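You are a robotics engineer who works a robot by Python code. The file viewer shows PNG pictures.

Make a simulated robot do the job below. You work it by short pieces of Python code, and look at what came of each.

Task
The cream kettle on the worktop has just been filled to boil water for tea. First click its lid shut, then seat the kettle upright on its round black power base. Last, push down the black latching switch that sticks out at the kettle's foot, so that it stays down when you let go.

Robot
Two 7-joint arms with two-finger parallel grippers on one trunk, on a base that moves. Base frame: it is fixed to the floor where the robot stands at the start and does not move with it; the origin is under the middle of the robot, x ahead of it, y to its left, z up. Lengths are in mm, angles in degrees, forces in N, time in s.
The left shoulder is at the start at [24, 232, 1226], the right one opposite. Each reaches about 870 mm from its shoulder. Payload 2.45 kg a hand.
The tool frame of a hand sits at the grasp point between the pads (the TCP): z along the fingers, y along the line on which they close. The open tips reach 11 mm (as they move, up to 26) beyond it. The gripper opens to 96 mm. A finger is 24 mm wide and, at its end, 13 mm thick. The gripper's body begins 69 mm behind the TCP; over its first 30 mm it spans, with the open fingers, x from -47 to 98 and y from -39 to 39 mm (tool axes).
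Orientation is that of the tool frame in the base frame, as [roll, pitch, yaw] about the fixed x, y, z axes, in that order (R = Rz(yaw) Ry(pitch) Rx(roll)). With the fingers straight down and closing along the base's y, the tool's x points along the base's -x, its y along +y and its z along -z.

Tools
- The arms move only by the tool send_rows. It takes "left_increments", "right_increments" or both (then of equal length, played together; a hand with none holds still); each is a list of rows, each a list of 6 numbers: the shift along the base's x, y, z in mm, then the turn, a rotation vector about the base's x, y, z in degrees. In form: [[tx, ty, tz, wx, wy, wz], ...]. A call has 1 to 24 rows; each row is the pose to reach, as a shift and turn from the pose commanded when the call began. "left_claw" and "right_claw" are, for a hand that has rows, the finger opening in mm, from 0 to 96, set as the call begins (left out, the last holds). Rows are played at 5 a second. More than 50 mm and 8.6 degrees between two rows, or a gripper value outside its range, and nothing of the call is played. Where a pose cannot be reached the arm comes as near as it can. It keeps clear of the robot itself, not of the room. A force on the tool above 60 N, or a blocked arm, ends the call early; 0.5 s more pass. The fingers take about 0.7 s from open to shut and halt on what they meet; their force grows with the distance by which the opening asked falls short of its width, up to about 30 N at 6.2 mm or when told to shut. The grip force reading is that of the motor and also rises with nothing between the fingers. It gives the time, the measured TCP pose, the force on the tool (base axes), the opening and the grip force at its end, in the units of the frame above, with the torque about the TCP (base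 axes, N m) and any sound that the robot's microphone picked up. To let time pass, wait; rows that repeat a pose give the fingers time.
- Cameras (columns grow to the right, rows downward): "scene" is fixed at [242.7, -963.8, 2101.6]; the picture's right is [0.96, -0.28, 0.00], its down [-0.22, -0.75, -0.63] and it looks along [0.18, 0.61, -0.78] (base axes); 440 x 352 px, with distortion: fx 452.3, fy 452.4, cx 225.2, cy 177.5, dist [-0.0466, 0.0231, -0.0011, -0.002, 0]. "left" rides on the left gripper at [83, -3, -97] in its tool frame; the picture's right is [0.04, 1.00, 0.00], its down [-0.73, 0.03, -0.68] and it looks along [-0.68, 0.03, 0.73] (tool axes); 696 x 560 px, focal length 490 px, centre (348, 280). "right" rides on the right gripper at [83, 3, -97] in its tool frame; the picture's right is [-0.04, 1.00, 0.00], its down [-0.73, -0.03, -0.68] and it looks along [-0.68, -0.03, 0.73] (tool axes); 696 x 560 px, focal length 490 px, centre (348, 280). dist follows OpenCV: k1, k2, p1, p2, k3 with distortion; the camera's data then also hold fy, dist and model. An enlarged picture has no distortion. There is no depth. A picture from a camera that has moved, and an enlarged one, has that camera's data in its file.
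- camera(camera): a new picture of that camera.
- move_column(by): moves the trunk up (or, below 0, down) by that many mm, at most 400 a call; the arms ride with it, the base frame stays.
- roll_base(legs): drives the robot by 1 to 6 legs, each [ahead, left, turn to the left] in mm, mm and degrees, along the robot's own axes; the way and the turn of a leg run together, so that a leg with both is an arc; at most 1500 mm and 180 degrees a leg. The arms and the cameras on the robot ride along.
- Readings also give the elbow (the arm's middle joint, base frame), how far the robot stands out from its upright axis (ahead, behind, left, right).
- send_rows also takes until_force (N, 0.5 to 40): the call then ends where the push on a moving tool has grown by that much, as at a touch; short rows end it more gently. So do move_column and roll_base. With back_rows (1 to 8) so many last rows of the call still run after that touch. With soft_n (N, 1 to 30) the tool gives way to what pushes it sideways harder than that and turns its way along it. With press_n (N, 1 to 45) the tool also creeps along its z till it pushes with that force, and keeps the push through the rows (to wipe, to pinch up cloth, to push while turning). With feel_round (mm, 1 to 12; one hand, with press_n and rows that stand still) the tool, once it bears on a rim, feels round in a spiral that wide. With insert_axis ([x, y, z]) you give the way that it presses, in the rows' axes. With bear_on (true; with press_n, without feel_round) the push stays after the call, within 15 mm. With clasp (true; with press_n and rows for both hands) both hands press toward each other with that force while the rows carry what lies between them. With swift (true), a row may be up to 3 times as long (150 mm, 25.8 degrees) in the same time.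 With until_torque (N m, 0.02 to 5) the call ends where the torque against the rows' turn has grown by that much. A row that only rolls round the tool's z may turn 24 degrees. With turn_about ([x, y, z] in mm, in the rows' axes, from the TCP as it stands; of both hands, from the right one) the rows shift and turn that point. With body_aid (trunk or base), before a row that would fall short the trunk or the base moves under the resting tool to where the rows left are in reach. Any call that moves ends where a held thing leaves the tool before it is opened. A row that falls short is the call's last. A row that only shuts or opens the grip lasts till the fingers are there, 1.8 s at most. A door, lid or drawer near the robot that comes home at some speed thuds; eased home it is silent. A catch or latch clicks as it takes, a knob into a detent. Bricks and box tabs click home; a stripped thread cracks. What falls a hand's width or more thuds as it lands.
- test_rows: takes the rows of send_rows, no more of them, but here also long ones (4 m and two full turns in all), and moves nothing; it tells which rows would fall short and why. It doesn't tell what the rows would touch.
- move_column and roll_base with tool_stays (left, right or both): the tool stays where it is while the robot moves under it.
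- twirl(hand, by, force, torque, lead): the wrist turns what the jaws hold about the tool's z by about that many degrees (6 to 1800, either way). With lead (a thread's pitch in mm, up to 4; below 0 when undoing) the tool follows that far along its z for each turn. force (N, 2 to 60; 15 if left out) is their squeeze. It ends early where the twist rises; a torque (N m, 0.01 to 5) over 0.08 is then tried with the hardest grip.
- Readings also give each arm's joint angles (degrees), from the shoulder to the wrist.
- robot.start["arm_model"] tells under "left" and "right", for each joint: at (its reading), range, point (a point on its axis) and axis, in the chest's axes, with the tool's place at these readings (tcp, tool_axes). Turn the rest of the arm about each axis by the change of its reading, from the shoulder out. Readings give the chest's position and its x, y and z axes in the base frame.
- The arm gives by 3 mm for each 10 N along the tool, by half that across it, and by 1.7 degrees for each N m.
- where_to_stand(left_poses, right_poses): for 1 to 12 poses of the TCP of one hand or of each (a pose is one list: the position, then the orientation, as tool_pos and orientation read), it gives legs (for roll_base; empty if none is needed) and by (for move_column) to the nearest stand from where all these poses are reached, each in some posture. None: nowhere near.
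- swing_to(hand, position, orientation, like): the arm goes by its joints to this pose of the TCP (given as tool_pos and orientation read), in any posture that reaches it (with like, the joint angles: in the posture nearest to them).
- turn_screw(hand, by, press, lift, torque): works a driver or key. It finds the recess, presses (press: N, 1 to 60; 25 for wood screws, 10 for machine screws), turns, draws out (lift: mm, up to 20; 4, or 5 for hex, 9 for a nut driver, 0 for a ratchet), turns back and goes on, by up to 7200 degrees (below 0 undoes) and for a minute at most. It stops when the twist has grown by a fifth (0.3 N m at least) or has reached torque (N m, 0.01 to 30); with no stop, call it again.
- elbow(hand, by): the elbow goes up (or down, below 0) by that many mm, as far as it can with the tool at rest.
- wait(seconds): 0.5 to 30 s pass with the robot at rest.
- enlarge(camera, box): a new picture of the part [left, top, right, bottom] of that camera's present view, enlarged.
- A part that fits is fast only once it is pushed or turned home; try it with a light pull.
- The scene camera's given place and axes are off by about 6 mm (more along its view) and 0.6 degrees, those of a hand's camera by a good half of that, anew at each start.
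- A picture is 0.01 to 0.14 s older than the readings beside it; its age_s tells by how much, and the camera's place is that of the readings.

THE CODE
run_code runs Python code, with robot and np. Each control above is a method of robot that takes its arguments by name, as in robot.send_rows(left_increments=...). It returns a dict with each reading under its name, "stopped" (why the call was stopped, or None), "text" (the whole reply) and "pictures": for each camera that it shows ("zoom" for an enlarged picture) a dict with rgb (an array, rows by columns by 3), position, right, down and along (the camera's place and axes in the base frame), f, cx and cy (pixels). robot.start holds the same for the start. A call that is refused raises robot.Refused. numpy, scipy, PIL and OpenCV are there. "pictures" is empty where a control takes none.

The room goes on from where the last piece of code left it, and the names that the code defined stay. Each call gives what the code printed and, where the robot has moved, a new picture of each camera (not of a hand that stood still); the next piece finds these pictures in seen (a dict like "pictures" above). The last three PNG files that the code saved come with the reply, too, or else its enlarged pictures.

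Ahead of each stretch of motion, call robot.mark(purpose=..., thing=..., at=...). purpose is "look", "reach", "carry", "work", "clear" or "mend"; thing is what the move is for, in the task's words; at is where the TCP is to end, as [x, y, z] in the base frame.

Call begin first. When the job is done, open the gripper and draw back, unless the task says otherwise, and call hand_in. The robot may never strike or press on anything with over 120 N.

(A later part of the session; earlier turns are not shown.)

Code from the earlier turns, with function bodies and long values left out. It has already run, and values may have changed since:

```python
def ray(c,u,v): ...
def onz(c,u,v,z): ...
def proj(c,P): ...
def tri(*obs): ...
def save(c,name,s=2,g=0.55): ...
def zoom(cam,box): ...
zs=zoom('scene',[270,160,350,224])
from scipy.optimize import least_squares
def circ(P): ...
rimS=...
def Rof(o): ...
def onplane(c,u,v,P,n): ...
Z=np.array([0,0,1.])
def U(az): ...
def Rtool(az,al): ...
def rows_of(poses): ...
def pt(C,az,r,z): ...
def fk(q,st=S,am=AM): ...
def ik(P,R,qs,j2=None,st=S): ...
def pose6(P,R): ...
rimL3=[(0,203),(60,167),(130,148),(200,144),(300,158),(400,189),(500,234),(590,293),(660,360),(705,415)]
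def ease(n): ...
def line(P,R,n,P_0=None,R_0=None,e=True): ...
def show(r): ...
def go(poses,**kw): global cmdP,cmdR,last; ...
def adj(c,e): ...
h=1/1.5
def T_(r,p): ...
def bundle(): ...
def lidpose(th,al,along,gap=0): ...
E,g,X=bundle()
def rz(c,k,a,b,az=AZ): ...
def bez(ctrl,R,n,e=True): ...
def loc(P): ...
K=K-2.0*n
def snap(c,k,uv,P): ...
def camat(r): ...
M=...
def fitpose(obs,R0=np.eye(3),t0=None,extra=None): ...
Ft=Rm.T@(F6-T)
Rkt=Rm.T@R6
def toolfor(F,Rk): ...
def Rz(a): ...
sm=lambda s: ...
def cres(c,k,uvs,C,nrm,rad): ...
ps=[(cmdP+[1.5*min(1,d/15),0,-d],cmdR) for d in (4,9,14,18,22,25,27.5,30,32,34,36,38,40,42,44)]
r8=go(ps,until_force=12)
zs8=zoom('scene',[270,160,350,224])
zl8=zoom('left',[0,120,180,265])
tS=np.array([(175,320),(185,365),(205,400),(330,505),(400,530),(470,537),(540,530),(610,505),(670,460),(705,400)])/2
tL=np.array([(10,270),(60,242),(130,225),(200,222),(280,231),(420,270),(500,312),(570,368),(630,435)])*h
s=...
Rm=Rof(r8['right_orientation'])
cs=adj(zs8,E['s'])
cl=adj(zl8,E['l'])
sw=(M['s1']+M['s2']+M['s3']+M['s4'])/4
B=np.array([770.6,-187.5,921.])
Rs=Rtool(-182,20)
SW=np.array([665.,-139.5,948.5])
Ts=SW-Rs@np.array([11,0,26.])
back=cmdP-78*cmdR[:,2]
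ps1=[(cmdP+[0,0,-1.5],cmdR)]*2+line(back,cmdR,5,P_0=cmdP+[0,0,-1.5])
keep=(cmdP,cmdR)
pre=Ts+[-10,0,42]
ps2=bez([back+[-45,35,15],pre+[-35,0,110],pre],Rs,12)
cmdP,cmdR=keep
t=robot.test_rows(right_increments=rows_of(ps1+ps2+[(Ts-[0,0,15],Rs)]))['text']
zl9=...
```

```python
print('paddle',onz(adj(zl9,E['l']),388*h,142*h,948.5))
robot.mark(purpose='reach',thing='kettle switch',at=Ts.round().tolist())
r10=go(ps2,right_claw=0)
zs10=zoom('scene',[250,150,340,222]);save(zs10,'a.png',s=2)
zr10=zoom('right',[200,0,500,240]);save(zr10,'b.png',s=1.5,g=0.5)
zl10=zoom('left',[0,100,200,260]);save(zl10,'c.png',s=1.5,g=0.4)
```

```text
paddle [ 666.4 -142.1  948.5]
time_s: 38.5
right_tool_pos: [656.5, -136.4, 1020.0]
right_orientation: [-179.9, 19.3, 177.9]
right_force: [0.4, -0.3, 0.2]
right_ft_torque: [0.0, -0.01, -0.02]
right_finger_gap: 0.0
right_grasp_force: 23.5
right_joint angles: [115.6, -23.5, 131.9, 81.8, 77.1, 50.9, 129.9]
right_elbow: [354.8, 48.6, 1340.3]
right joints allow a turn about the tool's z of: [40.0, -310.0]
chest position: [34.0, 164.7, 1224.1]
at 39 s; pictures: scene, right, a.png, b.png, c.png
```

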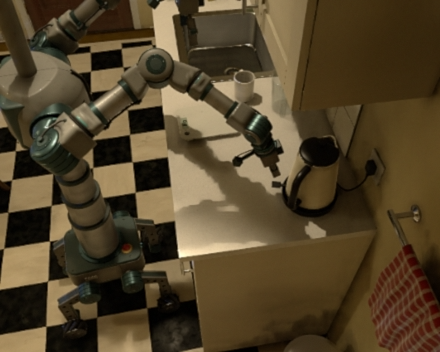

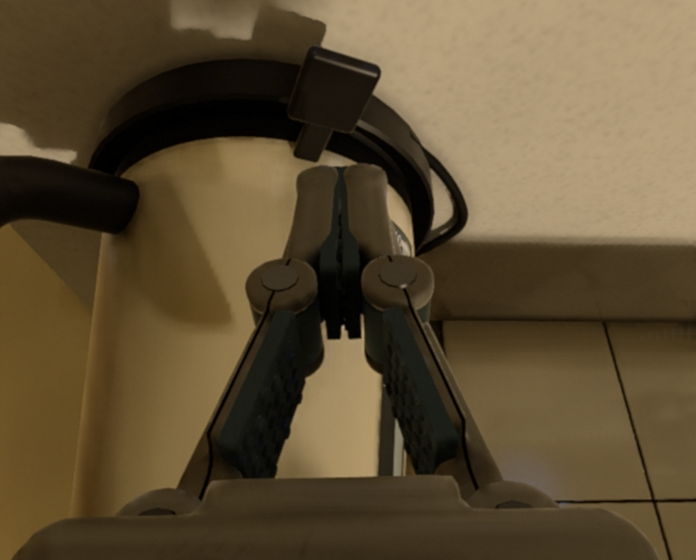

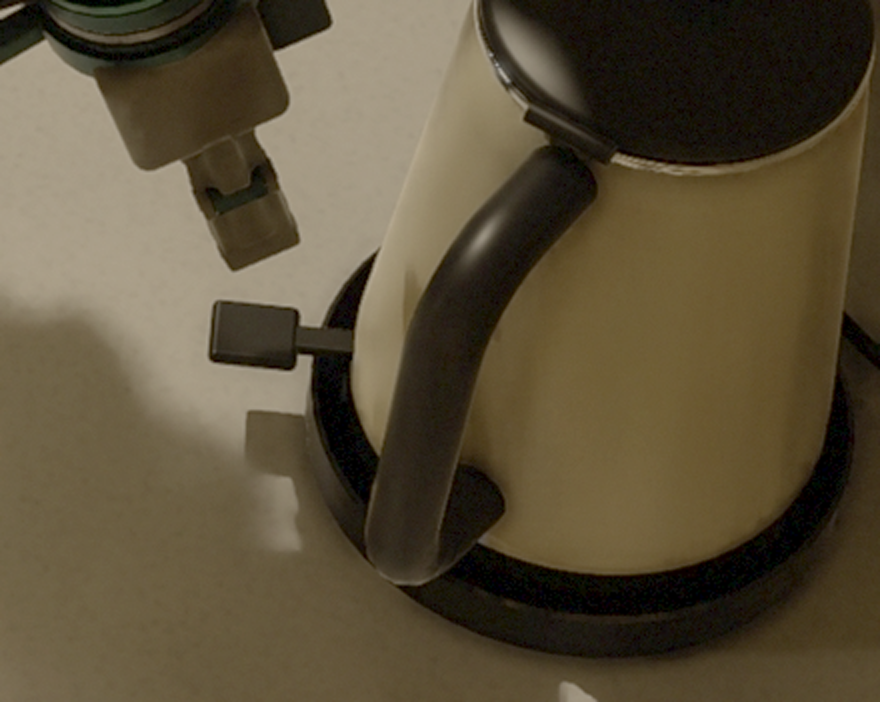

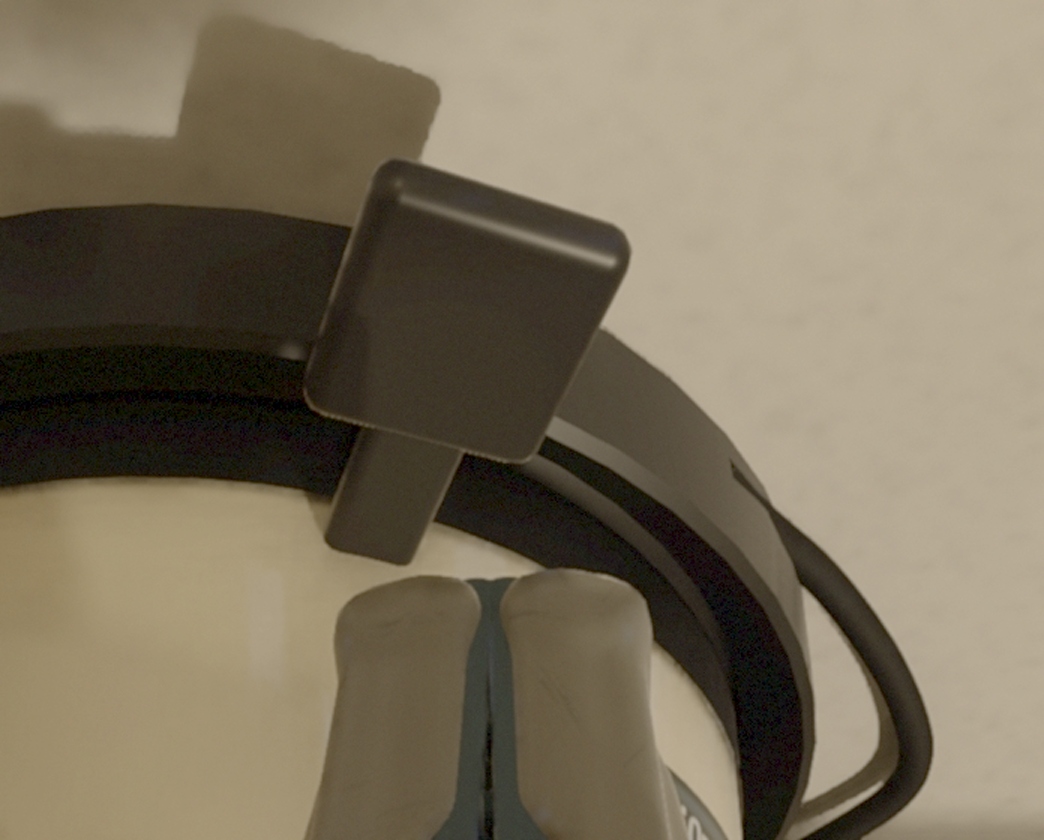

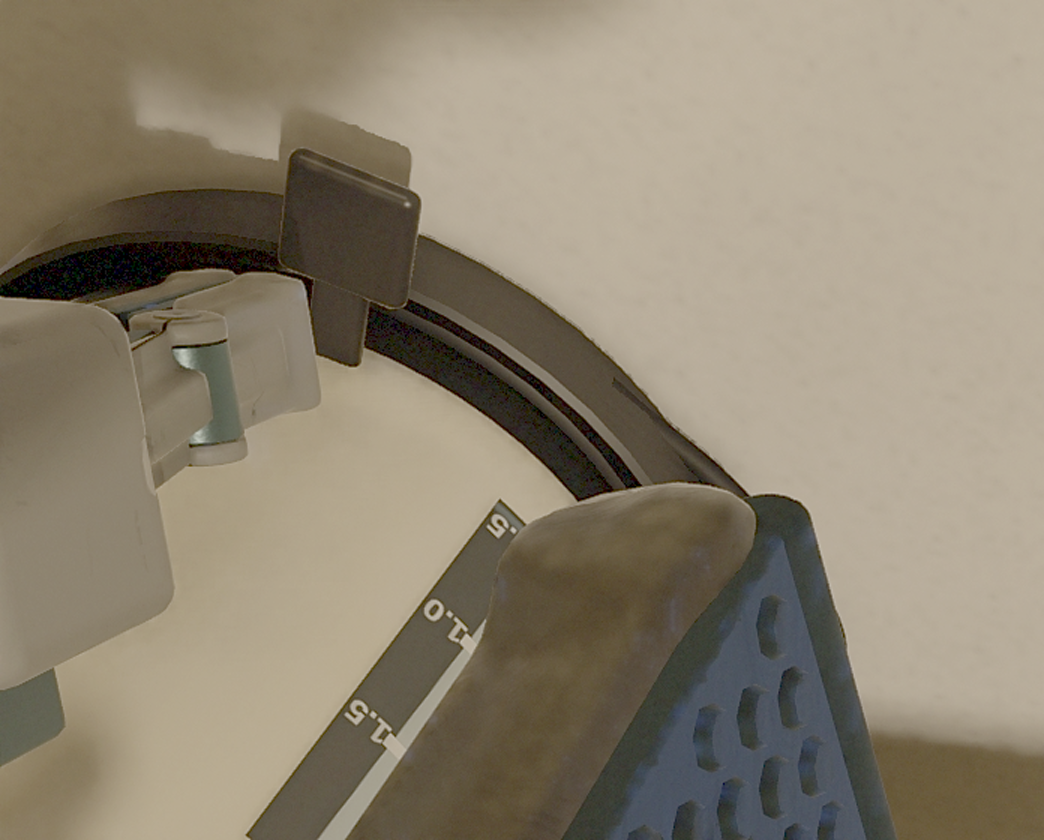

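```python
cs=adj(zs10,E['s']);cl=adj(zl10,E['l']);c=adj(zr10,E['r'])
pc,er=tri((cs,255/2,333/2),(cl,349*h,234*h),(c,462*h,335*h));print(pc,er)
print('outer corner',tri((cs,210/2,359/2),(cl,293*h,158*h),(c,380*h,185*h)),'inner',tri((cs,295/2,367/2),(cl,278*h,265*h),(c,306*h,405*h)))
assert np.linalg.norm(pc-[666,-141,948])<6
Ts=pc+[-1.5,-1.0,0]-Rs@np.array([11,0,26.])
robot.mark(purpose='work',thing='kettle switch',at=(Ts-[0,0,10]).round().tolist())
ps=line(Ts+[0,0,6],Rs,8,e=False)+[(Ts+[0,0,-d],Rs) for d in np.arange(-3,20,2.)]
r11=go(ps,until_force=8)
zs11=zoom('scene',[250,150,340,222]);save(zs11,'a.png',s=2)
zl11=zoom('left',[0,100,200,260]);save(zl11,'c.png',s=1.5,g=0.4)
```

```text
[ 669.9 -140.7  947.8] [1.0, 1.5, 0.7]
outer corner (array([ 652.3, -146.4,  947.7]), [1.6, 2.0, 0.6]) inner (array([ 677.5, -158. ,  948. ]), [1.1, 1.8, 1.1])
time_s: 42.7
right_tool_pos: [670.1, -140.5, 969.1]
right_orientation: [-179.9, 19.3, 177.9]
right_force: [-2.1, 0.1, 1.9]
right_ft_torque: [0.03, 0.03, 0.01]
right_finger_gap: 0.0
right_grasp_force: 23.2
right_joint angles: [109.0, -21.2, 132.2, 76.7, 79.4, 47.5, 129.9]
right_elbow: [371.0, 33.6, 1305.4]
right joints allow a turn about the tool's z of: [40.0, -300.0]
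chest position: [33.5, 165.2, 1224.1]
heard: click
stopped in row 19 (right hand): the force on the tool changed by as much as was asked; the commanded pose now lies on the row's line, as far along as the tool got
at 43 s; pictures: scene, right, a.png, c.png
```

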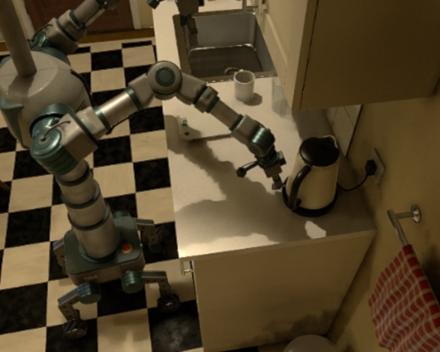

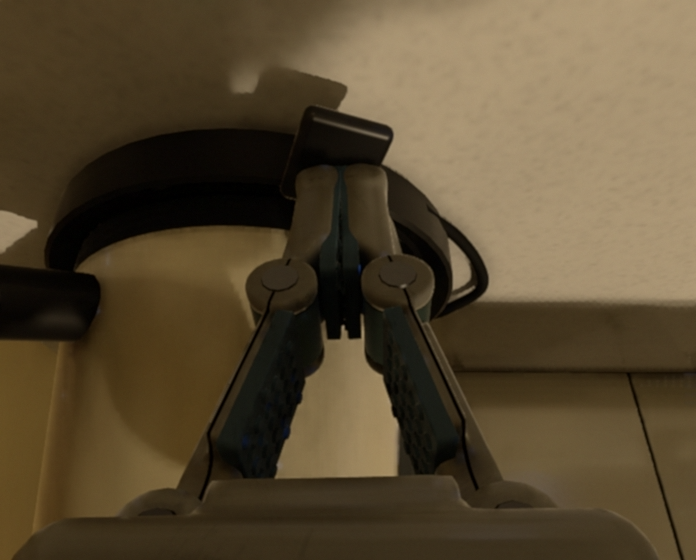

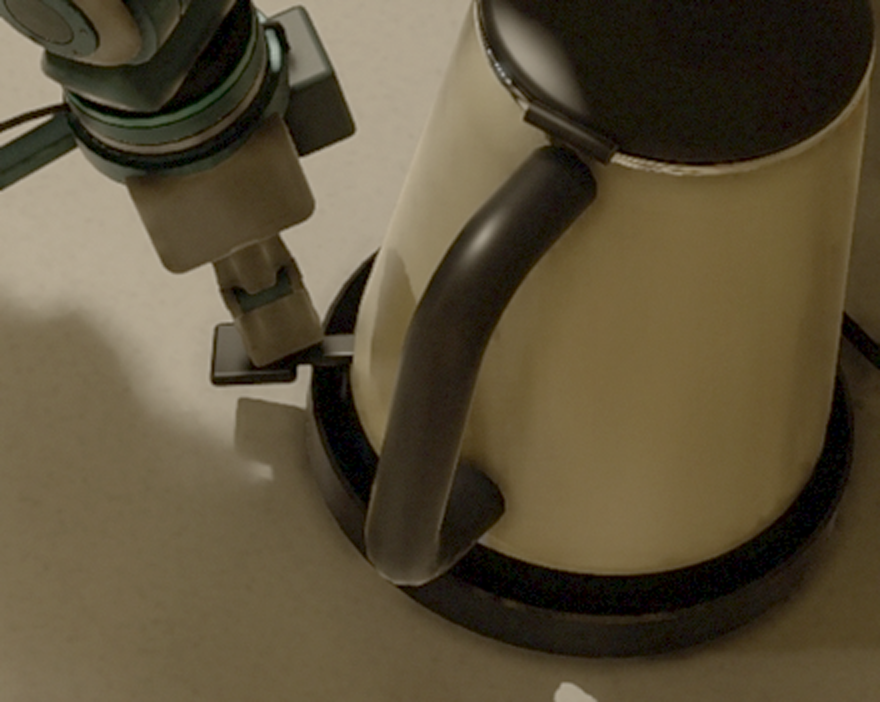

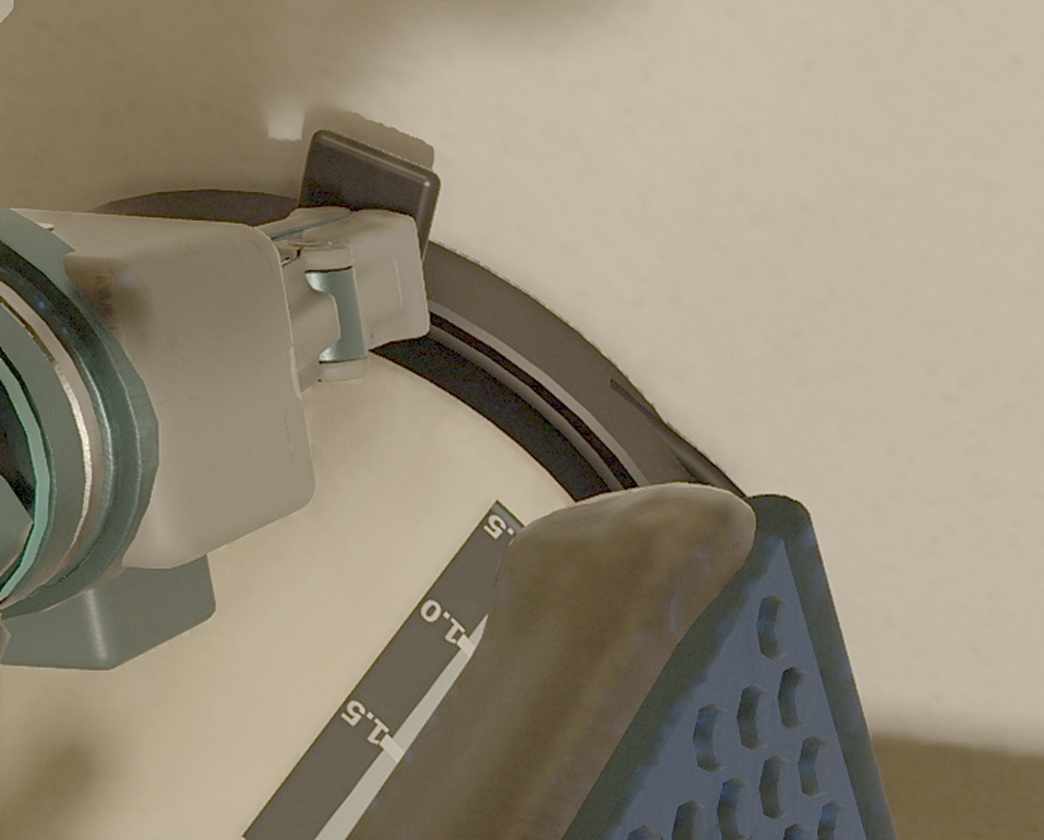

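```python
end=np.array([575,-180,1085.]);mid=cmdP+[-22,-4,38]
pa=line(mid,Rs,3,e=False);pb=line(end,Rs,6,P_0=mid)
t=robot.test_rows(right_increments=rows_of(pa+pb))['text'];print(t)
if t.startswith('every'):
    robot.mark(purpose='clear',thing='kettle switch',at=end.tolist())
    go(pa);r12=go(pb,right_claw=96)
    zs12=zoom('scene',[250,150,340,222]);save(zs12,'a.png',s=2)
    zl12=zoom('left',[0,100,200,260]);save(zl12,'c.png',s=1.5,g=0.4)
    zs13=zoom('scene',[260,115,385,225]);save(zs13,'b.png',s=2.5)
```

```text
every row is in reach
time_s: 43.8
right_tool_pos: [648.1, -144.2, 1005.8]
right_orientation: [-179.8, 20.0, 178.0]
right_force: [-0.4, -0.6, 0.1]
right_ft_torque: [0.01, -0.02, -0.04]
right_finger_gap: 0.0
right_grasp_force: 23.4
right_joint angles: [114.9, -23.4, 132.2, 84.9, 80.8, 49.1, 125.1]
right_elbow: [354.2, 47.6, 1338.8]
right joints allow a turn about the tool's z of: [40.0, -300.0]
chest position: [34.2, 164.7, 1224.1]
time_s: 45.5
right_tool_pos: [574.4, -180.9, 1083.3]
right_orientation: [-180.0, 19.9, 178.1]
right_force: [0.7, 0.1, 0.3]
right_ft_torque: [-0.02, 0.0, -0.01]
right_finger_gap: 95.6
right_grasp_force: 0.1
right_joint angles: [132.9, -20.3, 138.0, 101.1, 72.4, 48.0, 116.7]
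right_elbow: [310.5, 31.4, 1428.0]
right joints allow a turn about the tool's z of: [20.0, -290.0]
chest position: [33.7, 164.5, 1223.8]
at 45 s; pictures: scene, right, a.png, c.png, b.png
```

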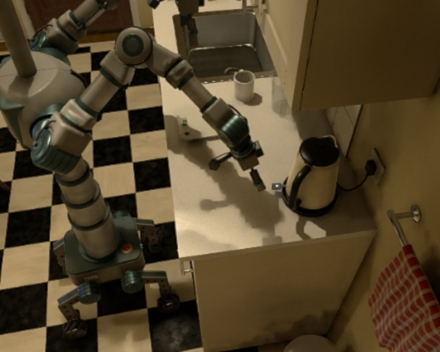

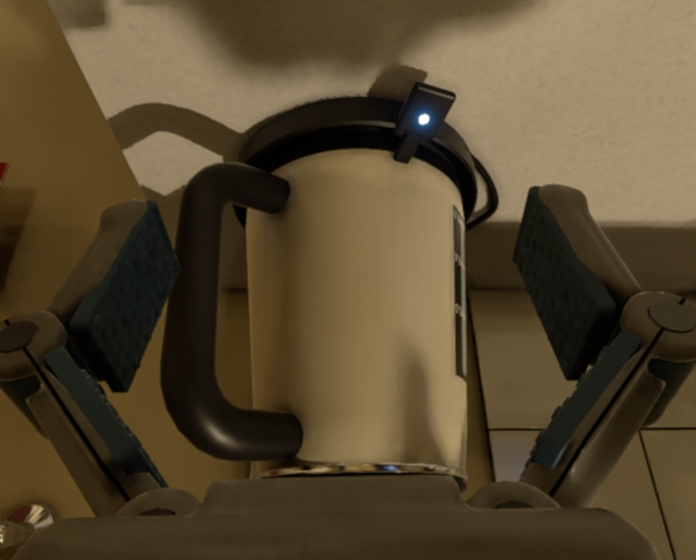

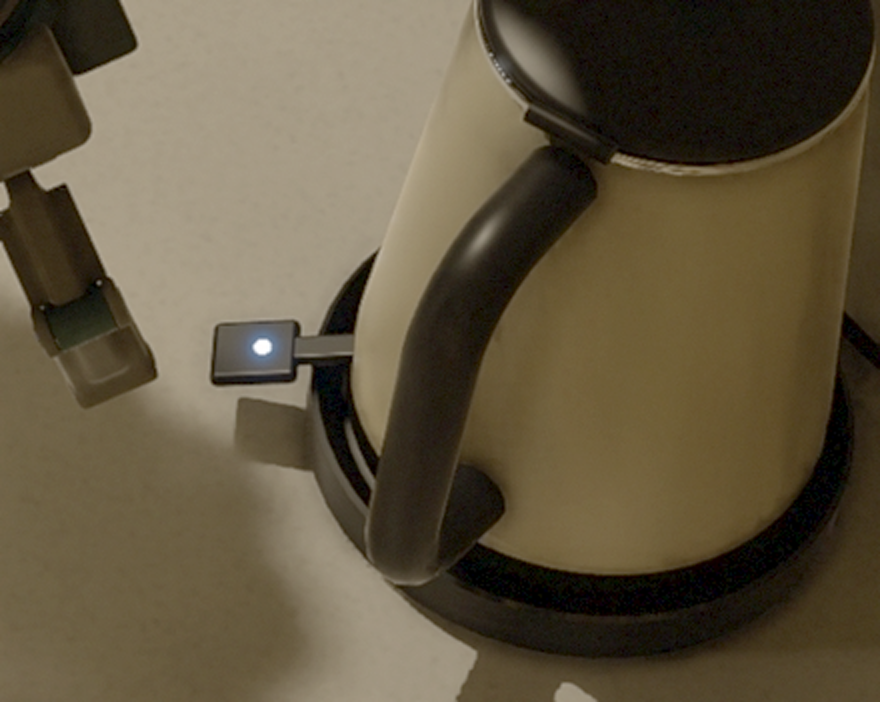

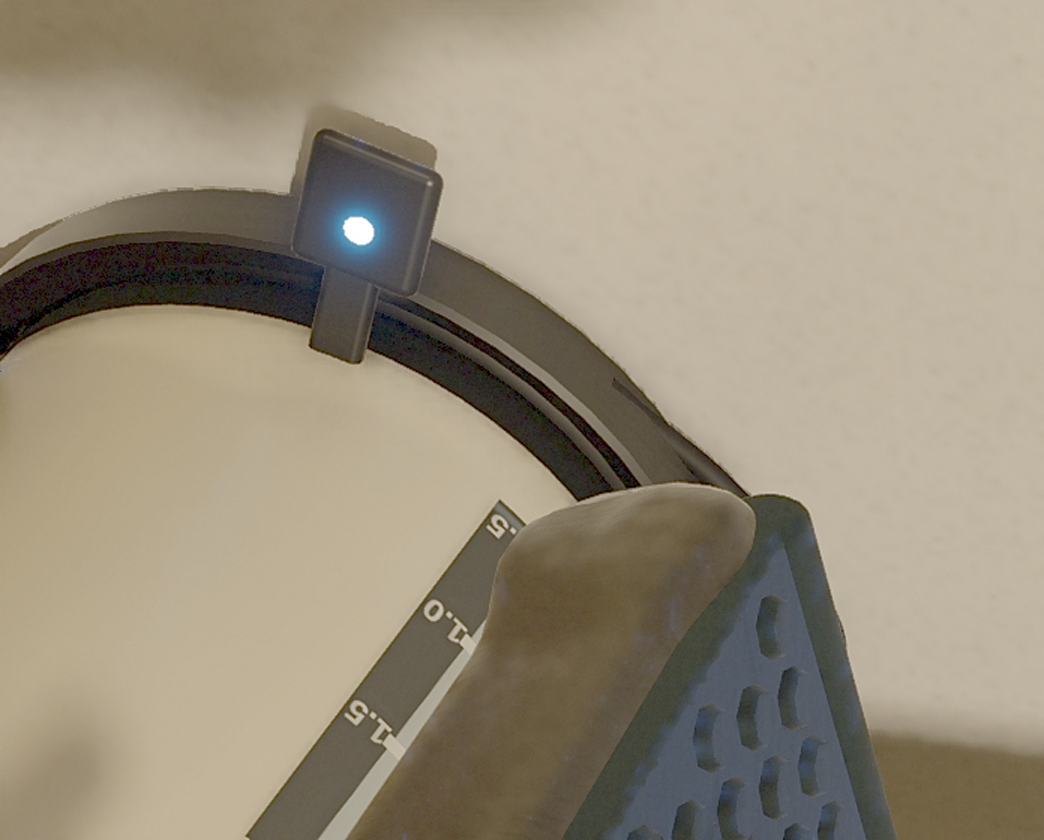

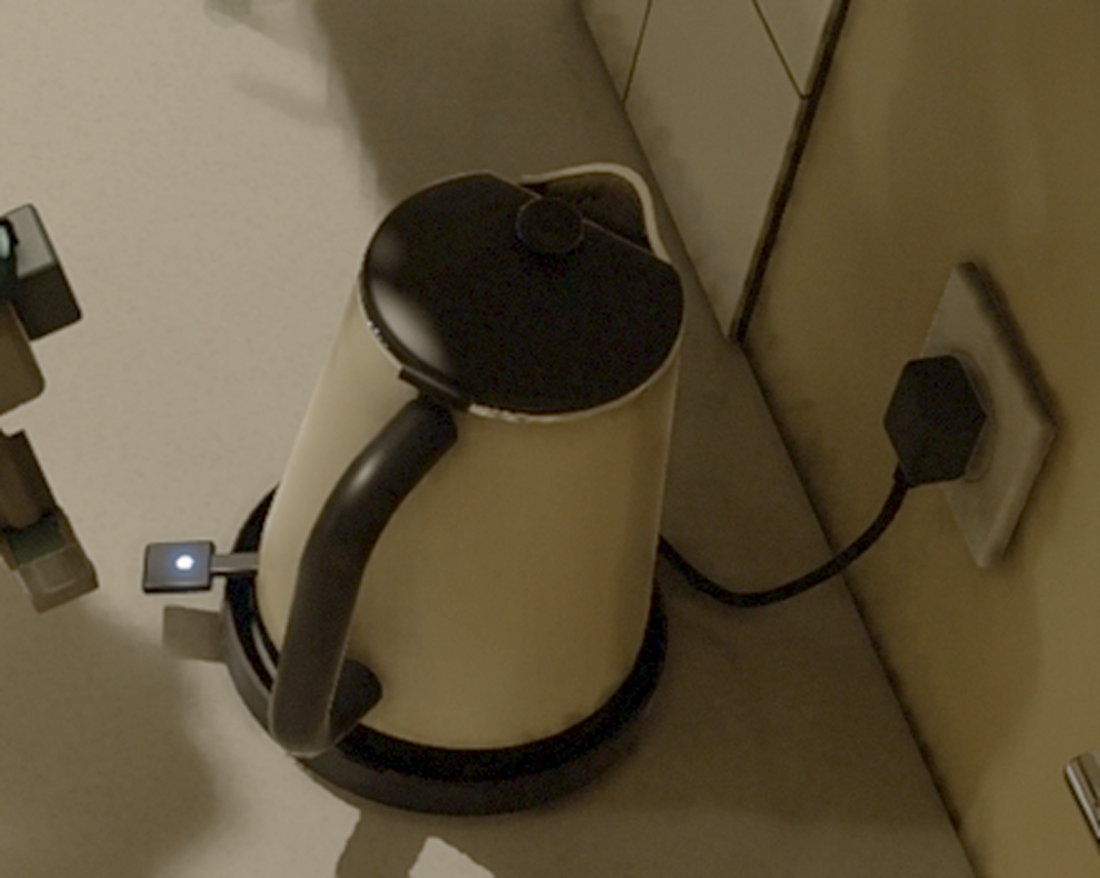

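Request:
hand_in()

```text
Handed in.
```

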